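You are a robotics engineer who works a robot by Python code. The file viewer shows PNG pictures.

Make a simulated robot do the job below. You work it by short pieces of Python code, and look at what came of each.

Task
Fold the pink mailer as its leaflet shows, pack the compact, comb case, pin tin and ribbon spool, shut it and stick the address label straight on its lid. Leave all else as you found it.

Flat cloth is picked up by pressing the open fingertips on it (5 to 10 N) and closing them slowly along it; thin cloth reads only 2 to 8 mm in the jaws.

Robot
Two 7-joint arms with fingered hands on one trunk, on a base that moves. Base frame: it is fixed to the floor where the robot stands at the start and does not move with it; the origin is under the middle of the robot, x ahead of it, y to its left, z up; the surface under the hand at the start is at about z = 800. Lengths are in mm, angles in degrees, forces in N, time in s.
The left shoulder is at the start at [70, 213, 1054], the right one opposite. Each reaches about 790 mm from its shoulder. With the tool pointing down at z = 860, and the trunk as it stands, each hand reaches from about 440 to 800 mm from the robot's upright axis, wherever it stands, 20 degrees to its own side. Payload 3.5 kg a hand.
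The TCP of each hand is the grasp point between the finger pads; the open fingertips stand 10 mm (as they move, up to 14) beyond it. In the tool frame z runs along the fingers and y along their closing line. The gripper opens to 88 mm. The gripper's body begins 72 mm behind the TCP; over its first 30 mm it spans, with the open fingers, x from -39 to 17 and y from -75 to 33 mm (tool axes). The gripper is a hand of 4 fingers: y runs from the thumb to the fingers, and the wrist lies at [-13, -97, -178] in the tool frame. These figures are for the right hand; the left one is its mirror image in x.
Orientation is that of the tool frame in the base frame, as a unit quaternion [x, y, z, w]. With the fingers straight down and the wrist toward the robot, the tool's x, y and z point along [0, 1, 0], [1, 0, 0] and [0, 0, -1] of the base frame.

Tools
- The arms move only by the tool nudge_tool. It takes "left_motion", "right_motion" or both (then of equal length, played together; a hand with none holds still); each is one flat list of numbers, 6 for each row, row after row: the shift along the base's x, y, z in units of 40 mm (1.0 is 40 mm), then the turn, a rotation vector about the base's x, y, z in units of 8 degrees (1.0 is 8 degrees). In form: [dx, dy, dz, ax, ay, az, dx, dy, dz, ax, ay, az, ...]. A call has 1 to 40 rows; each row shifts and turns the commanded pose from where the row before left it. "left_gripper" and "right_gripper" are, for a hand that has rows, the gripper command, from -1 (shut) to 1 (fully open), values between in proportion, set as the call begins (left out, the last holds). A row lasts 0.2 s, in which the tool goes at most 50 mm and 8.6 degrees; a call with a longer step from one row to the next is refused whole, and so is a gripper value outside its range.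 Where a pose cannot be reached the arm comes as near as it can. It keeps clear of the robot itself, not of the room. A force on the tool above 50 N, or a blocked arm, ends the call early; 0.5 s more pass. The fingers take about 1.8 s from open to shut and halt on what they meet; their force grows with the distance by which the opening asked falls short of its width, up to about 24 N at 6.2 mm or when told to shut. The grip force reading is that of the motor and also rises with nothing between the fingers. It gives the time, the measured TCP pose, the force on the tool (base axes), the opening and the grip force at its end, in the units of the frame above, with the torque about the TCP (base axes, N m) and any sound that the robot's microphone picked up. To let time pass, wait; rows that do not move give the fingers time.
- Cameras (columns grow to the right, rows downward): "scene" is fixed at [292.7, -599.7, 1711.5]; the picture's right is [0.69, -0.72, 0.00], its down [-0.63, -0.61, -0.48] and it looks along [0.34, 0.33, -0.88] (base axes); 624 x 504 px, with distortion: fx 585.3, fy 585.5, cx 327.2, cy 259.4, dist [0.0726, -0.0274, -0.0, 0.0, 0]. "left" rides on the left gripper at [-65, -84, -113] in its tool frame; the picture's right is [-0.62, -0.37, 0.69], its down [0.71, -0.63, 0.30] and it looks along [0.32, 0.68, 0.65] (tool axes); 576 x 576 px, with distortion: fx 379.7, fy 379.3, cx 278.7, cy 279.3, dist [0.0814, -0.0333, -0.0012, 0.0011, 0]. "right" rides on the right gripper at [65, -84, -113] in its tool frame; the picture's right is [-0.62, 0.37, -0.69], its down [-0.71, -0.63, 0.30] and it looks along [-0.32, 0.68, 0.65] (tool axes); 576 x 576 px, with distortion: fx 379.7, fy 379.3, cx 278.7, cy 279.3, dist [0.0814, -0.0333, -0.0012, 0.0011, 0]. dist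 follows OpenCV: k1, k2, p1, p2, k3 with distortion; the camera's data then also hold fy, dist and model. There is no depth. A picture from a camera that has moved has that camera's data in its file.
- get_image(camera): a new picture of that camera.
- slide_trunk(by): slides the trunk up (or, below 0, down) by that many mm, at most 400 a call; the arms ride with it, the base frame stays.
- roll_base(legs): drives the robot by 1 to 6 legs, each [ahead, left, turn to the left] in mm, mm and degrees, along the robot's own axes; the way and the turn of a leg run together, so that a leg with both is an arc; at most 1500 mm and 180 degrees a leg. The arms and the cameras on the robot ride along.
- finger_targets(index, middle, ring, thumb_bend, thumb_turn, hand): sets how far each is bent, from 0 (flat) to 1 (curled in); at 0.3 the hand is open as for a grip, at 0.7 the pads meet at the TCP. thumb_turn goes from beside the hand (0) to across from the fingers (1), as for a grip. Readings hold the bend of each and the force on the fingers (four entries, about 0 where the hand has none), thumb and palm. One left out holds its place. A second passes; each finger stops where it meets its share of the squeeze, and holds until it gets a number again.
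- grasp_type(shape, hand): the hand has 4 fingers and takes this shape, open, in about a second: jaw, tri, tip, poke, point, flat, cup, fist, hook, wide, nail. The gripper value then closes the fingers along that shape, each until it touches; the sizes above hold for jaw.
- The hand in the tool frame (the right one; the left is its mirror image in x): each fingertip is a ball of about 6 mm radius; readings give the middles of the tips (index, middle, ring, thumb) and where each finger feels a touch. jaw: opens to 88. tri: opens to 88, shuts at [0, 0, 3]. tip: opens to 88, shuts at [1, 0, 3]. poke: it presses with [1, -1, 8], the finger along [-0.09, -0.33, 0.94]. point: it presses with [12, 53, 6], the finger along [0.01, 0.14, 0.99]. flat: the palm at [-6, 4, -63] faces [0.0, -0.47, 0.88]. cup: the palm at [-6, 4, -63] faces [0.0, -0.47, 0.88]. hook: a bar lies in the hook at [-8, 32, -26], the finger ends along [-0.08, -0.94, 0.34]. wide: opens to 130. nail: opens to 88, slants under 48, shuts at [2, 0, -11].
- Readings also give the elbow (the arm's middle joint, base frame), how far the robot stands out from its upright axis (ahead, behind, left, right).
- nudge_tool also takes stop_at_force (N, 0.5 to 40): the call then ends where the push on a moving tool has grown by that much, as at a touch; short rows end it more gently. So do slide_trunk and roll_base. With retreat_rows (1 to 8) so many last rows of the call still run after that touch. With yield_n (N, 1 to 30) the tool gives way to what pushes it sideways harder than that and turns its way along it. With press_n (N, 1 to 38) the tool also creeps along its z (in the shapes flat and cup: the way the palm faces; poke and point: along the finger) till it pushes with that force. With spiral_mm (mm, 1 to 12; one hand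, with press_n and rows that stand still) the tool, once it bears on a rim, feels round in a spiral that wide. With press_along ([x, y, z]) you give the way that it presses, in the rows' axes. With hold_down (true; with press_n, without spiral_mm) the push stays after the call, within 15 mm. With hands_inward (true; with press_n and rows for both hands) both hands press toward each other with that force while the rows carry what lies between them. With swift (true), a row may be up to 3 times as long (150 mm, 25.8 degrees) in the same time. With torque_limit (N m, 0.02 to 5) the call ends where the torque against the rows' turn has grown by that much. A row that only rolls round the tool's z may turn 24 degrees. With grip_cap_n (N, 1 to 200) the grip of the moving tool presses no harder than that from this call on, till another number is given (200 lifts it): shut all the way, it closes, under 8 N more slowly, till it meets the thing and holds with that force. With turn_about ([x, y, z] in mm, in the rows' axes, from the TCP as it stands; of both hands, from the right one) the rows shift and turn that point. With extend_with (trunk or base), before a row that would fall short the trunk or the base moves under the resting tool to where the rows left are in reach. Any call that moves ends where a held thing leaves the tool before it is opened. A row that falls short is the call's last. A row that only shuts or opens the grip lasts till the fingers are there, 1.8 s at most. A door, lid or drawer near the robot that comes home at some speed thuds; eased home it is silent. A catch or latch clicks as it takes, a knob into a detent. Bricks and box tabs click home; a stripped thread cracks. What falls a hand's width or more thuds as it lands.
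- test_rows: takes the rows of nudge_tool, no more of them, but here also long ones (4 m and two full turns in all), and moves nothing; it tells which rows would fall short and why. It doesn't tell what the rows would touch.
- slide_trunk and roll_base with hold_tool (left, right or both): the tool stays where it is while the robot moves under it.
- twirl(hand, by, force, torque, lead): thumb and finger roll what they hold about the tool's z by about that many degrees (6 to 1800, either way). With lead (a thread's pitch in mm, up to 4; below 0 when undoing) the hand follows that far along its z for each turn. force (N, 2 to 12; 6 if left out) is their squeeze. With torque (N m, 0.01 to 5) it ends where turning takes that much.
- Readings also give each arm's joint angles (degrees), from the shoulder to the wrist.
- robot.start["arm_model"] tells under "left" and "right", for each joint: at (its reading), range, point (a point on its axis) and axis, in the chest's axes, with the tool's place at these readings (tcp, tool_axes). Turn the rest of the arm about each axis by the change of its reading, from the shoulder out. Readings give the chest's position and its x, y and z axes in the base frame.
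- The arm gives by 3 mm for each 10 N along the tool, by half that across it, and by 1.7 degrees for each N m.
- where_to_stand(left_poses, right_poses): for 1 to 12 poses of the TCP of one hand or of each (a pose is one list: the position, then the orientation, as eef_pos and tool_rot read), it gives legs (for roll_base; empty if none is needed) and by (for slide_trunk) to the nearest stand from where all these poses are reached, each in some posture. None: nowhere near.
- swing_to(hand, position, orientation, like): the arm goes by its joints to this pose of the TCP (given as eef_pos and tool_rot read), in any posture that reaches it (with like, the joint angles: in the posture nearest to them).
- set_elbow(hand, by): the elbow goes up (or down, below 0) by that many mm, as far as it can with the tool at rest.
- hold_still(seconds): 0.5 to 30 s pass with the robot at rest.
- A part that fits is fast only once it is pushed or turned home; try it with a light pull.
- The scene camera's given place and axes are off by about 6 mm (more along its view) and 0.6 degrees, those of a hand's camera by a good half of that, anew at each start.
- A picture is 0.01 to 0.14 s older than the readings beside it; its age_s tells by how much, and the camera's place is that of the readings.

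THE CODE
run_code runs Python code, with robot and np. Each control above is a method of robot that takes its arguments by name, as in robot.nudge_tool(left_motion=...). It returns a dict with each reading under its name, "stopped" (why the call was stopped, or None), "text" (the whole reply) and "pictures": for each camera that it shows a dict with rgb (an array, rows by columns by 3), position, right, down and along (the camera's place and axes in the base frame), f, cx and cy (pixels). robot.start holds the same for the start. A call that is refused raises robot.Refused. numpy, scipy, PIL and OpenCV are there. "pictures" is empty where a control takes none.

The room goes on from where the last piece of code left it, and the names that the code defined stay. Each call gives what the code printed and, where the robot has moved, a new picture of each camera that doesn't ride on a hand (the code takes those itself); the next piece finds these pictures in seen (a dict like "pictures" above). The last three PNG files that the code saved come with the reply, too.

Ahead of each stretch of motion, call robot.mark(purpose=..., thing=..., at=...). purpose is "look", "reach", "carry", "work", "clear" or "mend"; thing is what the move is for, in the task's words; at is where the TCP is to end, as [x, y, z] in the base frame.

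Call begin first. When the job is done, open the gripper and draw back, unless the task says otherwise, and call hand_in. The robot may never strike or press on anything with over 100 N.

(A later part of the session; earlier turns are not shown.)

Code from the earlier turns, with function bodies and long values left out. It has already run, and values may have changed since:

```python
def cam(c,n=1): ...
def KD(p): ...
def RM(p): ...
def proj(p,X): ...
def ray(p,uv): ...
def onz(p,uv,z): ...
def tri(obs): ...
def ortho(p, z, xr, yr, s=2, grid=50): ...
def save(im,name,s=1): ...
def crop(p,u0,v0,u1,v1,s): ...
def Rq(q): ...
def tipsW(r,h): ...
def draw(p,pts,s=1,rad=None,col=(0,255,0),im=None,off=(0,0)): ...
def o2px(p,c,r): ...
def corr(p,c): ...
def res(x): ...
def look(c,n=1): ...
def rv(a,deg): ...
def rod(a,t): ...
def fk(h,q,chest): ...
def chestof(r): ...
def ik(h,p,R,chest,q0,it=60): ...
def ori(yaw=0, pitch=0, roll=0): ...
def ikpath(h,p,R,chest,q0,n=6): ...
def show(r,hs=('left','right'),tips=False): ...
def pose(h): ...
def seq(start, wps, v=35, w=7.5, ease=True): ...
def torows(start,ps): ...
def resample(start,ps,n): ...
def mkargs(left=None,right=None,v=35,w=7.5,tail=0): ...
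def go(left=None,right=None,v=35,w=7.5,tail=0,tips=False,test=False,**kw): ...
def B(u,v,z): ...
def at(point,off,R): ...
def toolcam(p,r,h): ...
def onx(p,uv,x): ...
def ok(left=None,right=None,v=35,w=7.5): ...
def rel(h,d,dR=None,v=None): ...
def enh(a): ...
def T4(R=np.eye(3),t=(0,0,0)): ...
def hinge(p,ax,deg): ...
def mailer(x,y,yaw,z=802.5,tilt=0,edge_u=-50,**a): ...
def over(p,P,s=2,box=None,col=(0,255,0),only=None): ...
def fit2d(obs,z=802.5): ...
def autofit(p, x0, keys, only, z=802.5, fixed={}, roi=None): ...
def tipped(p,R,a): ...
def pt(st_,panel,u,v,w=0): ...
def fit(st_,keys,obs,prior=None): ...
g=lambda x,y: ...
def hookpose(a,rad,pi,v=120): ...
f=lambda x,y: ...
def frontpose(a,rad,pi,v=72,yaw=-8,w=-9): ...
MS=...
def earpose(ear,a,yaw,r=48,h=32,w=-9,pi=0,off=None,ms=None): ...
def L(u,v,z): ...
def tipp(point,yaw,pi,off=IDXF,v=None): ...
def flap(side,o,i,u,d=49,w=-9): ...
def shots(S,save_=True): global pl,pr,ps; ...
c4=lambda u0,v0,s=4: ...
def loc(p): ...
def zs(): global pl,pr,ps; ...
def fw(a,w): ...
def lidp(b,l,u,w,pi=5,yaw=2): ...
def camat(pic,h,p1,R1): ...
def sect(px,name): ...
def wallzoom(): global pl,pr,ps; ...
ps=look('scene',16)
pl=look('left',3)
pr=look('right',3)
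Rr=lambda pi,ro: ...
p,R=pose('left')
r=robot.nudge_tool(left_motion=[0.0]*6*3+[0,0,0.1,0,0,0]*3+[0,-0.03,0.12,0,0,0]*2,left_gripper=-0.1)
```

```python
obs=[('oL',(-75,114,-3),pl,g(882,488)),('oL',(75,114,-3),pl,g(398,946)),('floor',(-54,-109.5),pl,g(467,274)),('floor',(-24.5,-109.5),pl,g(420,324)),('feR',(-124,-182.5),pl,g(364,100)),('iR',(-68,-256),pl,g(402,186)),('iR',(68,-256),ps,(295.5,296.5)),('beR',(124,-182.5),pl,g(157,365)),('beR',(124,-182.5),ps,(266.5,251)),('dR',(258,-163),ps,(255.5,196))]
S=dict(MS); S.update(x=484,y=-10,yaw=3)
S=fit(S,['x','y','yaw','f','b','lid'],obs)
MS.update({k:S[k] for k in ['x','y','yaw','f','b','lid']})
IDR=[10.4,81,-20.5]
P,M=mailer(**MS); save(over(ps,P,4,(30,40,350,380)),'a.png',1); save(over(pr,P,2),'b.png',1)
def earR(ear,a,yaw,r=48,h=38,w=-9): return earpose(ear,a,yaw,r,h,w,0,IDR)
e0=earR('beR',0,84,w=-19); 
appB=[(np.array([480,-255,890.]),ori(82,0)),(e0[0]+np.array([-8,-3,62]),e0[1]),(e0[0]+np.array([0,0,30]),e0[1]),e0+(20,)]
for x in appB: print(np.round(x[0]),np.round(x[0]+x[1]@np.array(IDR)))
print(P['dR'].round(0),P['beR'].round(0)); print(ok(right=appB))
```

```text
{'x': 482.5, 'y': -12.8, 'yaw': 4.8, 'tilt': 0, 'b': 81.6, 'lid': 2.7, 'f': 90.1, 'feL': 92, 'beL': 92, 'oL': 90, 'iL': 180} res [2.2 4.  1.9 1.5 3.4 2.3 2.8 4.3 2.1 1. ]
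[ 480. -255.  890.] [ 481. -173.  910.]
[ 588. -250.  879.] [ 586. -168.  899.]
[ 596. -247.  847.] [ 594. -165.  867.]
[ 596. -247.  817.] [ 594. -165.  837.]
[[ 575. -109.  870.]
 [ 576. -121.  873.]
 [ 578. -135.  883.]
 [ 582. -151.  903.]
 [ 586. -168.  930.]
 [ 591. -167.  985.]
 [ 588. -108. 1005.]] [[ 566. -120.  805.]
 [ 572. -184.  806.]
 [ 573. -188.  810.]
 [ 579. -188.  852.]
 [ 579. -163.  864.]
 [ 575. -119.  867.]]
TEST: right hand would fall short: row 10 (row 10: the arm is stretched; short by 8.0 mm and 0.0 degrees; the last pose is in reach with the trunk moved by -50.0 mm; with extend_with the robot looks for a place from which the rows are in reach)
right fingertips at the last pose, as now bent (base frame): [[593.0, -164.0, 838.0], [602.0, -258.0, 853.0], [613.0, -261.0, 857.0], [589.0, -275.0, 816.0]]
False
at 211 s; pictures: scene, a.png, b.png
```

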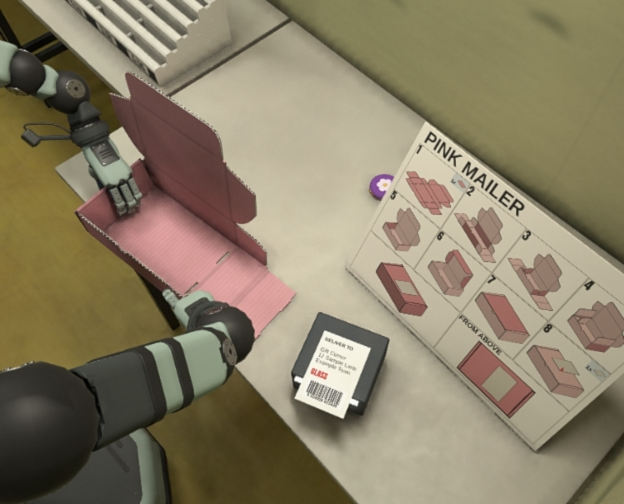

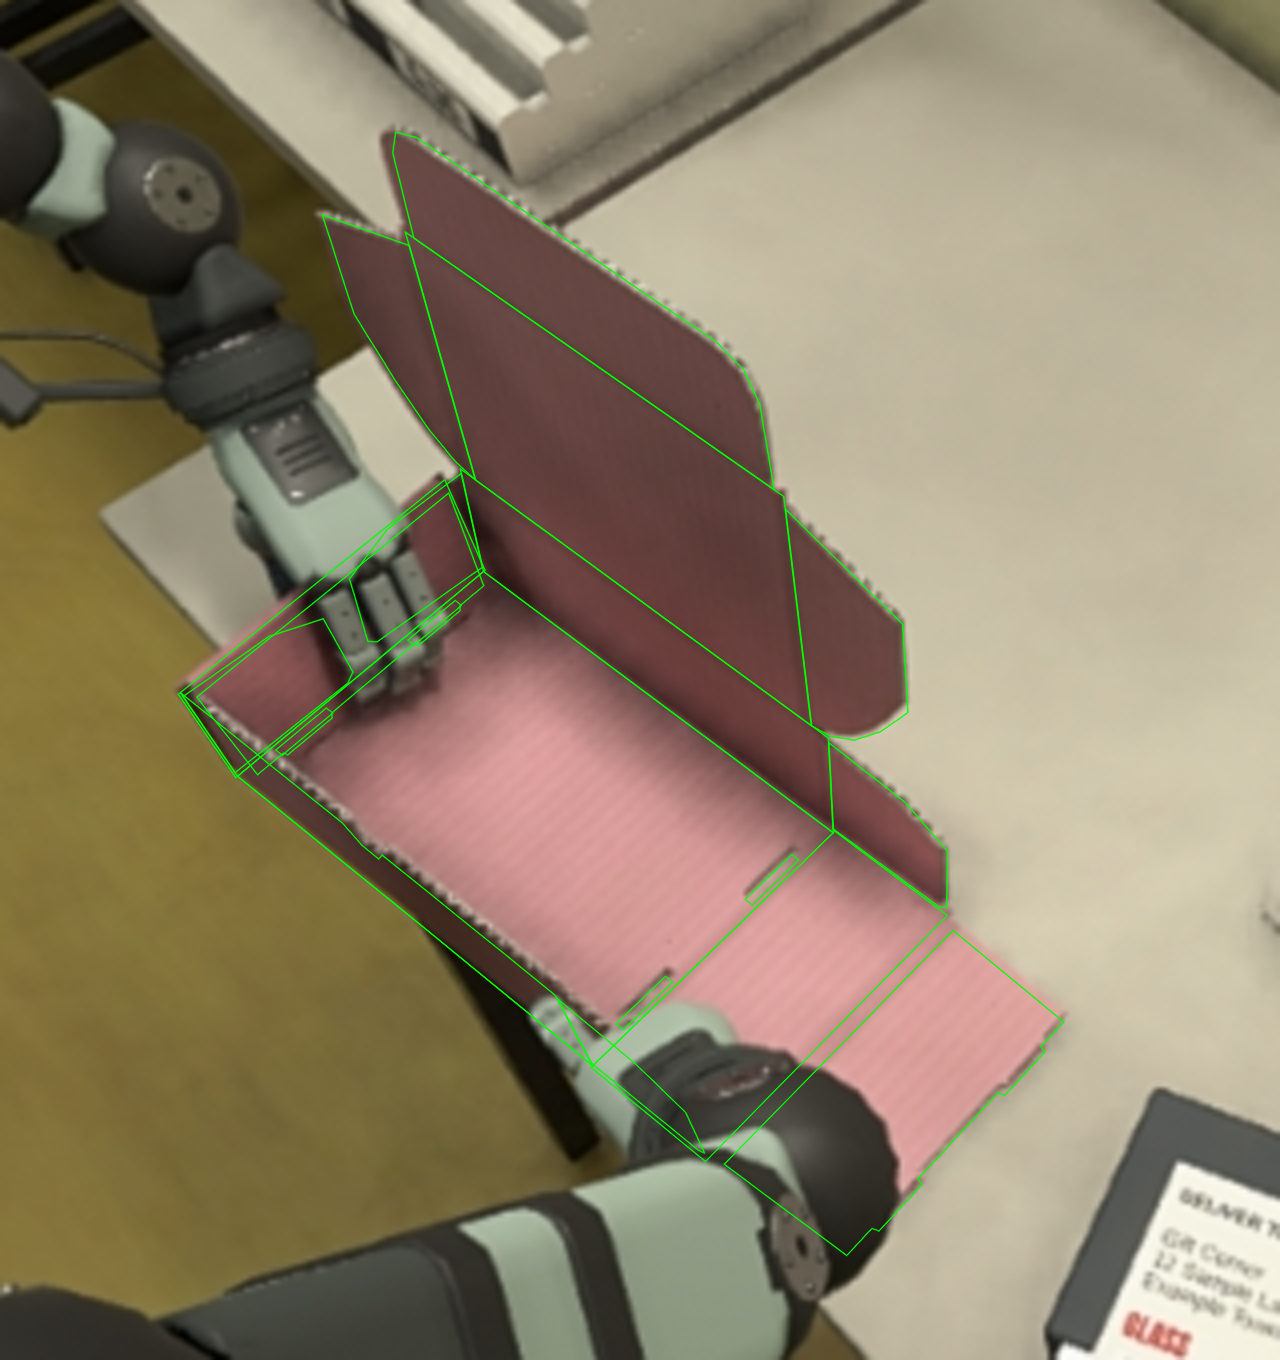

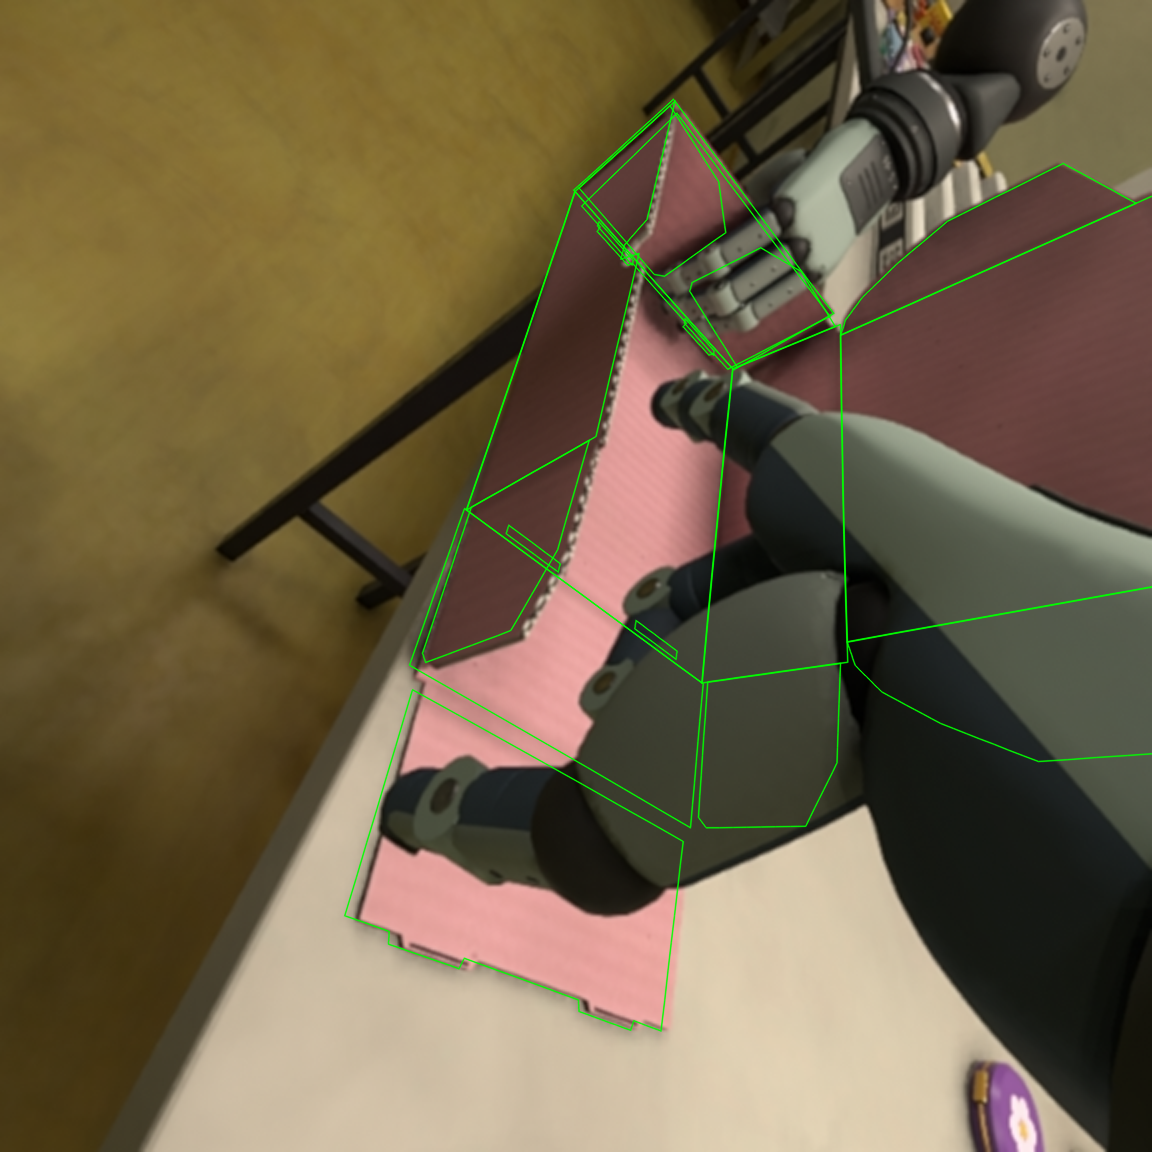

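```python
MS.update(x=484,yaw=5.1,y=-12)
piv=np.array([470,97,0.])
def rotp(p,a): return piv+rv([0,0,1],a)@(np.array(p)-piv)
t0=L(-54,-104,852); tc=L(-74+7,-104,852)
app=[tipp(L(-50,-125,900),84,0,IDR),tipp(t0,88,0,IDR,v=20)]
pull=[tipp(tc,88,0,IDR),tipp(rotp(tc,-4),88,0,IDR),tipp(rotp(tc,-8.3),87,0,IDR)]
pL,RL=pose('left')
print([np.round(x[0]) for x in app+pull], ok(right=app+pull))
robot.mark(purpose="reach",thing="front wall of the mailer",at=np.round(app[-1][0]).tolist())
go(right=app,left=[(pL+np.array([0,-4,1]),ori(-89,4,-11))],v=30,left_gripper=-1,grip_cap_n=4,tips=True)
pL,RL=pose('left')
robot.mark(purpose="carry",thing="mailer",at=np.round(pull[-1][0]).tolist())
go(right=pull,left=[(pL,RL),(pL,ori(-92,4,-11)),(pL,ori(-96,4,-11))],v=9,tips=True)
S=dict(MS); c=rotp([MS['x'],MS['y'],0],-8.3); S.update(x=c[0],y=c[1],yaw=MS['yaw']-8.3); MS.update(S); shots(S)
```

```text
[array([ 447., -223.,  880.]), array([ 447., -202.,  832.]), array([ 434., -203.,  832.]), array([ 419., -199.,  832.]), array([ 402., -194.,  832.])] True
t 212.9 stopped: None
left [469.4 103.3 819. ] yaw/pitch/roll [-89.1   3.9 -11.1] F [-0.4, 0.9, 0.6] M [0.0, 0.02, 0.01] w 16.7 ff [0.9, 0.1, 0.1, 0.0, 0.8, 0.1] q [100.  25.  37.  76.   2. -44. -97.]
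   bend [0.66, 0.59, 0.64, 0.62, 1.0] tips [[-5.4, 9.6, 5.1], [9.2, 17.9, 3.2], [23.9, 13.6, -0.2], [-0.4, -15.8, 3.1]] 
   W [[463.4, 93.3, 815.7], [478.3, 85.4, 815.3], [493.3, 90.1, 815.5], [468.0, 118.8, 815.0]]
right [ 444.6 -199.3  831.7] yaw/pitch/roll [88.2 -0.   0.1] F [1.1, -0.3, -0.9] M [-0.05, -0.02, 0.0] w 100.0 ff [0.0, 0.0, 0.0, 0.1, 0.0, 0.0] q [ 117.   28.   10.   93.  -16.  -33. -100.]
   bend [0.0, 0.92, 0.92, 0.6, 0.97] tips [[10.4, 81.1, -21.0], [-8.9, -10.6, -35.8], [-19.4, -12.7, -39.9], [2.9, -31.0, 3.9]] 
   W [[436.8, -117.9, 852.7], [453.2, -210.2, 867.5], [463.7, -212.6, 871.6], [440.7, -230.2, 827.8]]
   left_touch : [[-4.7, 4.5, 4.0], None, None, [-0.3, -11.2, 3.4]]
   left joints allow a turn about the tool's z of : [80.0, -180.0]
   right joints allow a turn about the tool's z of : [320.0, -120.0]
   stops so far : 1, the hardest at 51 N
t 214.9 stopped: None
left [469.3 102.9 818.7] yaw/pitch/roll [-95.5   3.9 -10.6] F [-0.2, 0.7, 0.0] M [0.01, -0.01, -0.01] w 16.3 ff [0.7, 0.0, 0.3, 0.0, 0.9, 0.1] q [ 100.   22.   35.   72.    1.  -50. -100.]
   bend [0.68, 0.61, 0.67, 0.64, 1.0] tips [[-5.1, 10.2, 2.0], [9.7, 15.8, 3.2], [23.2, 8.7, 0.4], [0.2, -11.7, 2.2]] 
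   W [[463.1, 93.1, 818.4], [476.9, 86.1, 814.8], [491.2, 92.0, 814.6], [470.1, 114.4, 815.7]]
right [ 403.4 -196.1  831.4] yaw/pitch/roll [87.1 -0.5 -0.1] F [0.4, 0.5, -0.7] M [-0.02, -0.01, -0.01] w 100.0 ff [0.0, 0.1, 0.0, 0.0, 0.0, 0.1] q [ 121.   30.    6.  105.  -16.  -25. -103.]
   bend [0.0, 0.92, 0.92, 0.6, 0.97] tips [[10.4, 81.1, -21.0], [-8.9, -10.6, -35.8], [-19.4, -12.7, -39.9], [3.0, -31.9, 2.5]] 
   W [[397.0, -114.4, 851.7], [411.7, -206.8, 867.3], [422.1, -209.4, 871.4], [398.8, -227.8, 829.1]]
   left_touch : [[-5.3, 4.1, 2.5], None, None, [0.2, -5.2, 2.4]]
   left joints allow a turn about the tool's z of : [70.0, -180.0]
   right joints allow a turn about the tool's z of : [310.0, -110.0]
   stops so far : 1, the hardest at 51 N
at 215 s; pictures: scene, a.png, b.png, c.png
```

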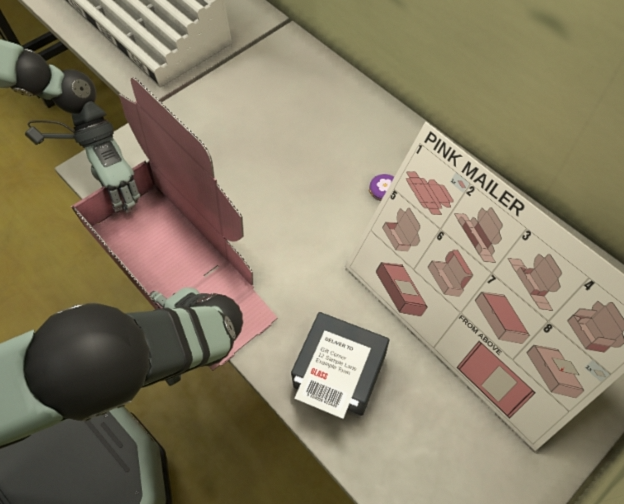

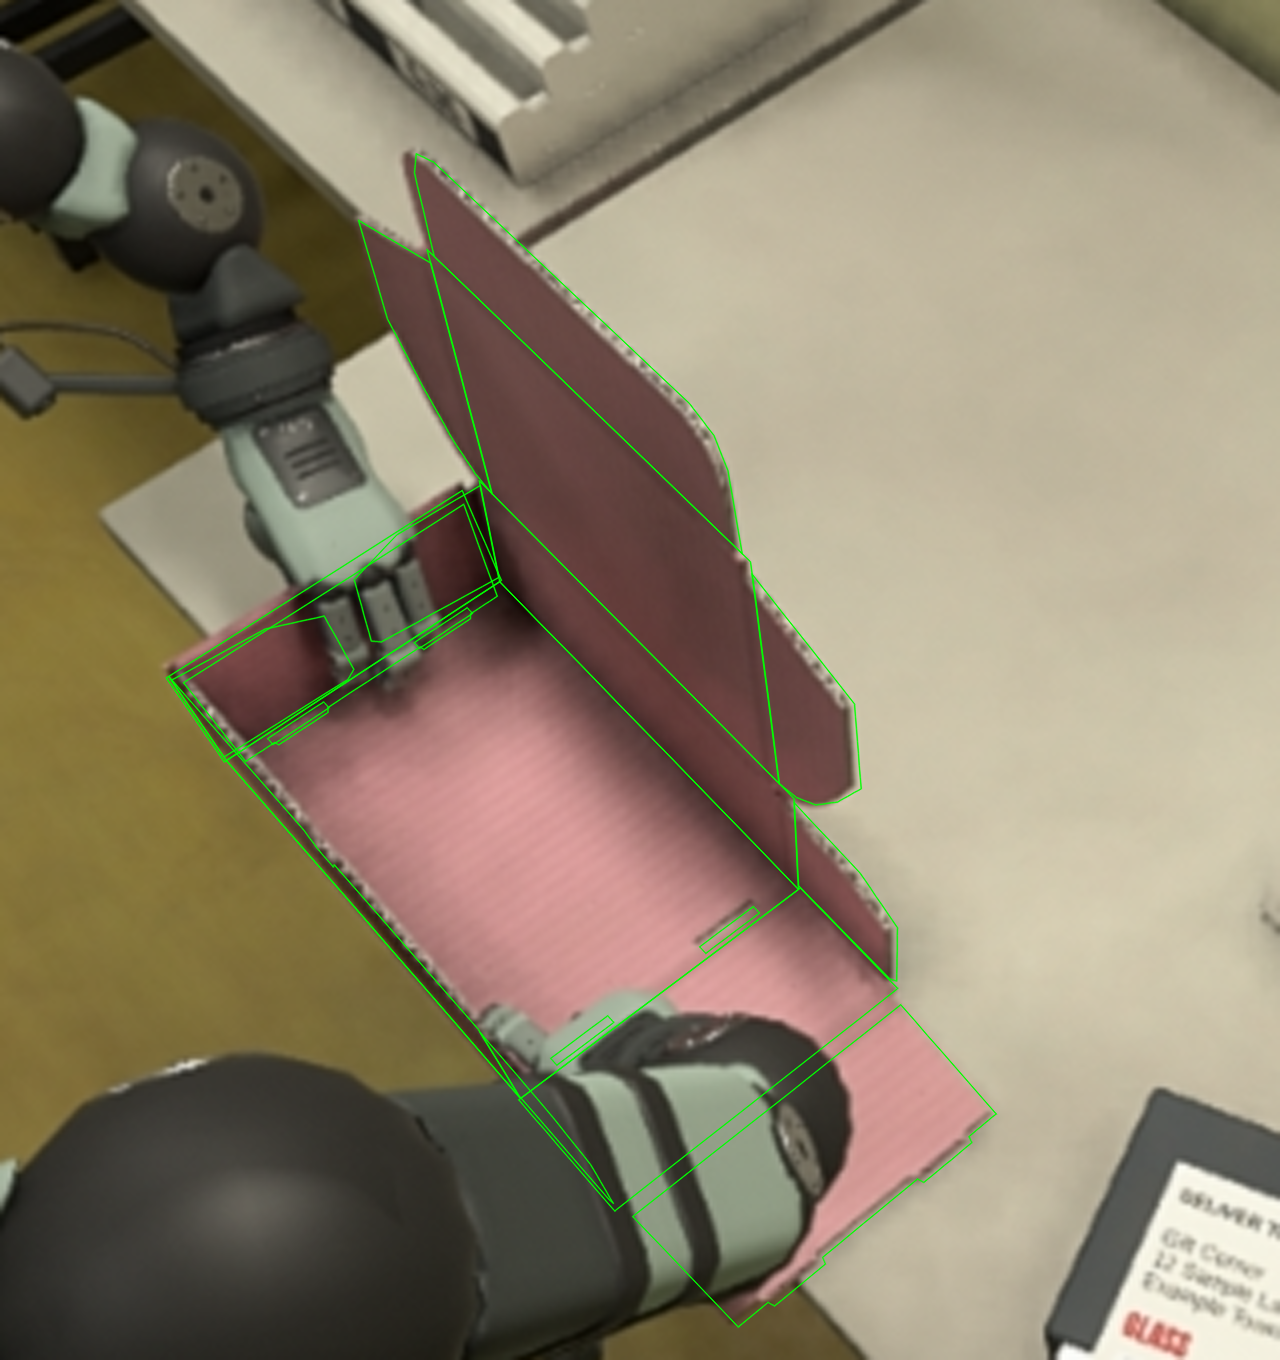

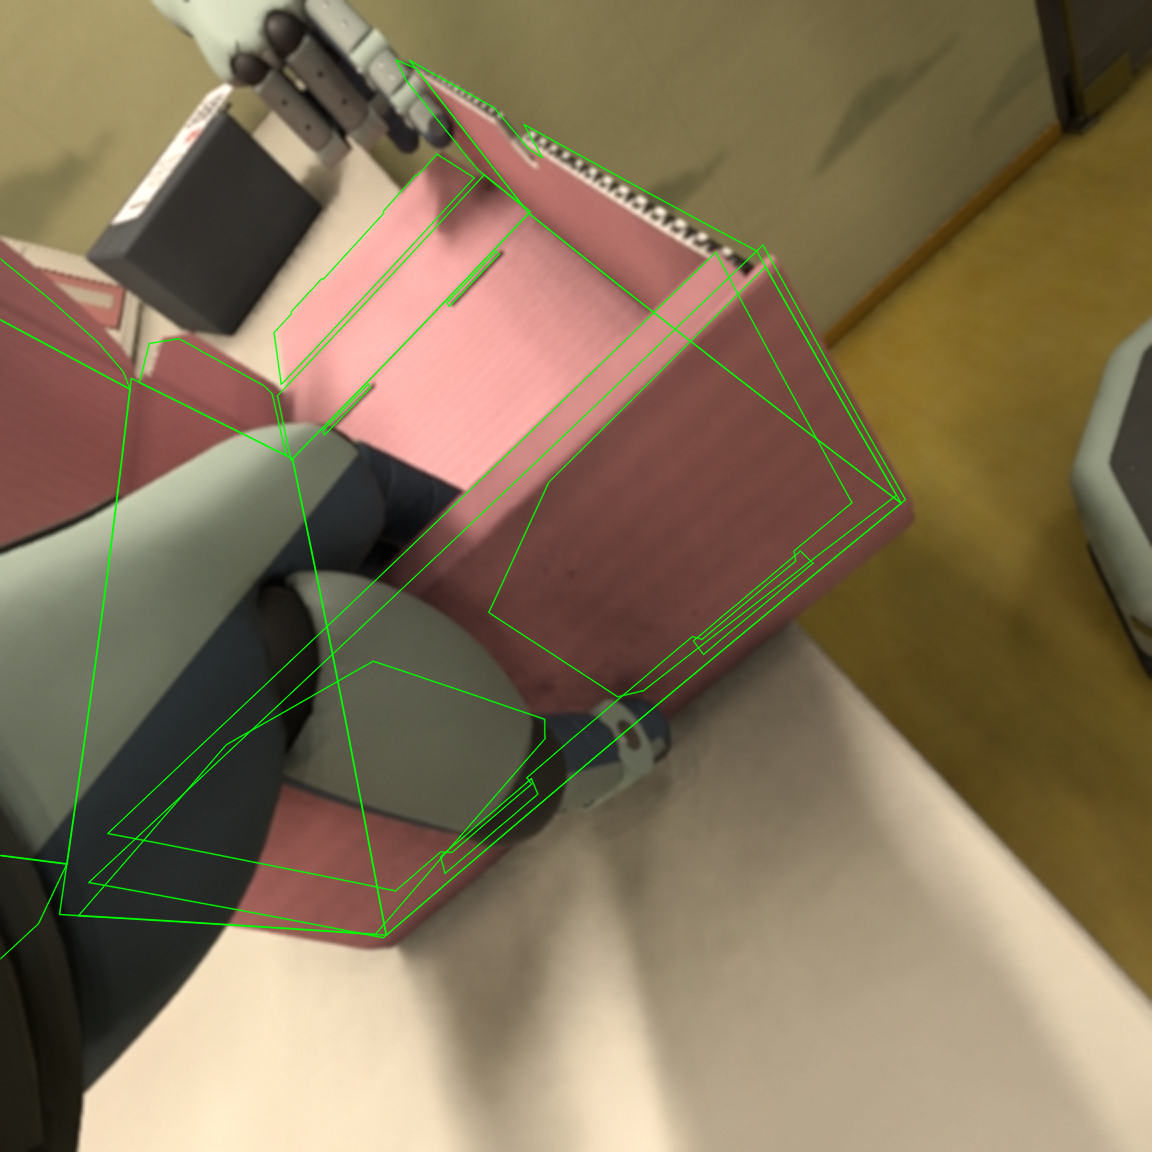

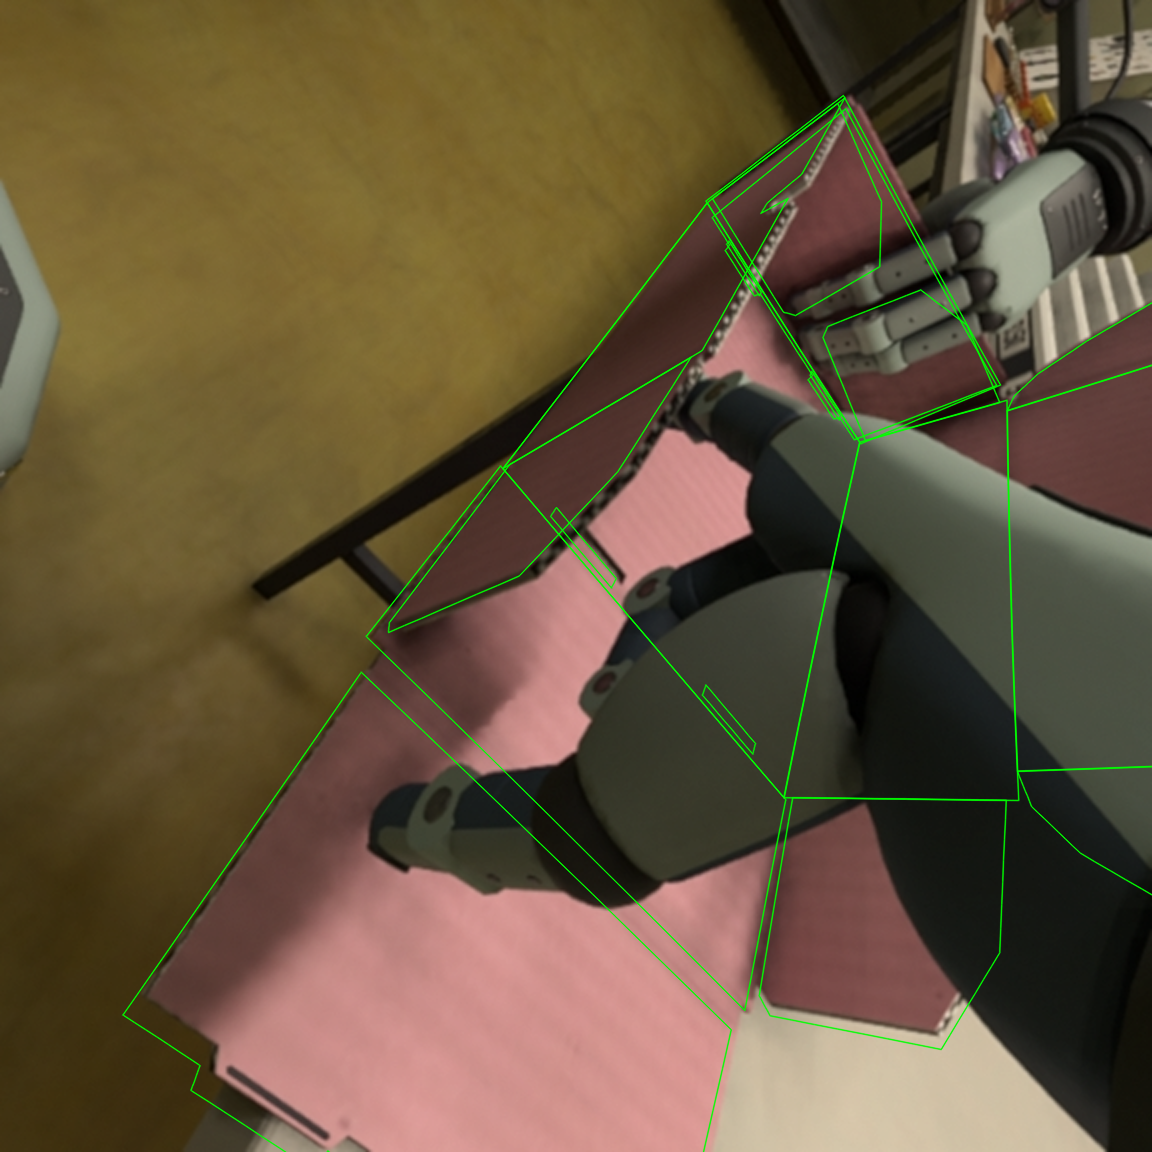

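```python
import inspect
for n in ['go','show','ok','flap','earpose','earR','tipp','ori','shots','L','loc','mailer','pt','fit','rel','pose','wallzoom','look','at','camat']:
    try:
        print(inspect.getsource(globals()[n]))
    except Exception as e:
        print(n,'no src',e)
print(MS)
shots(MS)
```

```text
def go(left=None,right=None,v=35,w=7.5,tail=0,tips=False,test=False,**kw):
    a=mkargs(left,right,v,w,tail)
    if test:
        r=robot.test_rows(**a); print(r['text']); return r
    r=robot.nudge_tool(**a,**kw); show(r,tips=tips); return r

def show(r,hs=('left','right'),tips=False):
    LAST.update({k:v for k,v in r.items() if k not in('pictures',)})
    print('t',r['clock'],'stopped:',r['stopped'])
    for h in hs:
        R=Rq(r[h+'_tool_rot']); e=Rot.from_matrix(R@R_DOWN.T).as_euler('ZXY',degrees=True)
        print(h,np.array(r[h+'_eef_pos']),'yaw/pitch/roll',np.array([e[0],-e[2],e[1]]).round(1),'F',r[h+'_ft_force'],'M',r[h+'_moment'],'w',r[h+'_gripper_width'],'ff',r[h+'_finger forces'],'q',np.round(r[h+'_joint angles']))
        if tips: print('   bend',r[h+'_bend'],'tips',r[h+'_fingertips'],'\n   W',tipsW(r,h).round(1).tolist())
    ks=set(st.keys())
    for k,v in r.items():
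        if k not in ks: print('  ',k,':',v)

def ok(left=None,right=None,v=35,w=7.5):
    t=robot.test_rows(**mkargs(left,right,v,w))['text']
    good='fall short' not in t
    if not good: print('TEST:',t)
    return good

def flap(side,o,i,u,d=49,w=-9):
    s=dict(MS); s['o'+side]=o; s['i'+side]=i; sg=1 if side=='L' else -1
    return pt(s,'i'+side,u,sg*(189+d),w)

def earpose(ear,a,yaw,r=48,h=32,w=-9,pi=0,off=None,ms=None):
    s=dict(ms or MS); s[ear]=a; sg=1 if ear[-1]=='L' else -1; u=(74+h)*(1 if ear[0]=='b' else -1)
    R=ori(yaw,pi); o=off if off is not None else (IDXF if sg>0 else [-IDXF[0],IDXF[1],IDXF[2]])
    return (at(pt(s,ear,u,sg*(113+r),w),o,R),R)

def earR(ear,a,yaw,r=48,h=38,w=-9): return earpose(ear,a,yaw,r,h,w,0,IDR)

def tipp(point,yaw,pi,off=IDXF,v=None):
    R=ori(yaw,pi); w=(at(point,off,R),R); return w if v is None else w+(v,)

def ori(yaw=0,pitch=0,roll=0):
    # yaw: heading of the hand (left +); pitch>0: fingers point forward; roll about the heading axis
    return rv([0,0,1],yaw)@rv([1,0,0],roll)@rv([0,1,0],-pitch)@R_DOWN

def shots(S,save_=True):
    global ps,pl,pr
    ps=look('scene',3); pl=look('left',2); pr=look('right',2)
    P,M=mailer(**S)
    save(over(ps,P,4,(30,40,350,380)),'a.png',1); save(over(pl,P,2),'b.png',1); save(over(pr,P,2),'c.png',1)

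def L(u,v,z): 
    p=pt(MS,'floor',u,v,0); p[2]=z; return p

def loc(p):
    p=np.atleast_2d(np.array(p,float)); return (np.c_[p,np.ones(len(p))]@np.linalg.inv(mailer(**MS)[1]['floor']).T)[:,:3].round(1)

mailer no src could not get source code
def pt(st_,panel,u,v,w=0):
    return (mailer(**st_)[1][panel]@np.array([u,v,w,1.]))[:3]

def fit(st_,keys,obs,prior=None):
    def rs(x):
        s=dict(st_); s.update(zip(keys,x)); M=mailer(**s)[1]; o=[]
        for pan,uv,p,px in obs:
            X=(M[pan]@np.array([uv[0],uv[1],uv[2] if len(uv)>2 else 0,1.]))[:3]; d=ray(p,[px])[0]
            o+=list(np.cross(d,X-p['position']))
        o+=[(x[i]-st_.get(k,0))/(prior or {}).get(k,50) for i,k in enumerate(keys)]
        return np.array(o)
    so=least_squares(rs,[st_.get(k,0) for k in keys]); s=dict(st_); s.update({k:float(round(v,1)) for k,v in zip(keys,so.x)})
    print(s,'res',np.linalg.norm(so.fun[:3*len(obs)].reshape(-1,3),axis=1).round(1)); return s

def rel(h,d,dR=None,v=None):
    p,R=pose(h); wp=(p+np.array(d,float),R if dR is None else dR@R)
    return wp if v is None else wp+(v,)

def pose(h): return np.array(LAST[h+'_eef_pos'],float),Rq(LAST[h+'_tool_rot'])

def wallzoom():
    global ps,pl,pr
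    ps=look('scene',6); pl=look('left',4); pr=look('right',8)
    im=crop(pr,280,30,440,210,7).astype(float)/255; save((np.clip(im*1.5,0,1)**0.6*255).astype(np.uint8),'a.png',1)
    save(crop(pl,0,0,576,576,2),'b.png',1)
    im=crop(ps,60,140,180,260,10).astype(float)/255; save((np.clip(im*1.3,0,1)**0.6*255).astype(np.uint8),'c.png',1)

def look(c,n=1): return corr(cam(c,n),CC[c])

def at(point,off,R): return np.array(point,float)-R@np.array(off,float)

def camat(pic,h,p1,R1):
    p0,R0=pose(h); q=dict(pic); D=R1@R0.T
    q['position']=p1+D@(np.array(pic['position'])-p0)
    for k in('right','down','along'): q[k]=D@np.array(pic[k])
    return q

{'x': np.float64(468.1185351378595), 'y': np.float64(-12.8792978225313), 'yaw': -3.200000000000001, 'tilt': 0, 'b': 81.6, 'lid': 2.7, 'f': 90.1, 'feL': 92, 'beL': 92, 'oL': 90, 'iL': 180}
at 215 s; pictures: a.png, b.png, c.png
```

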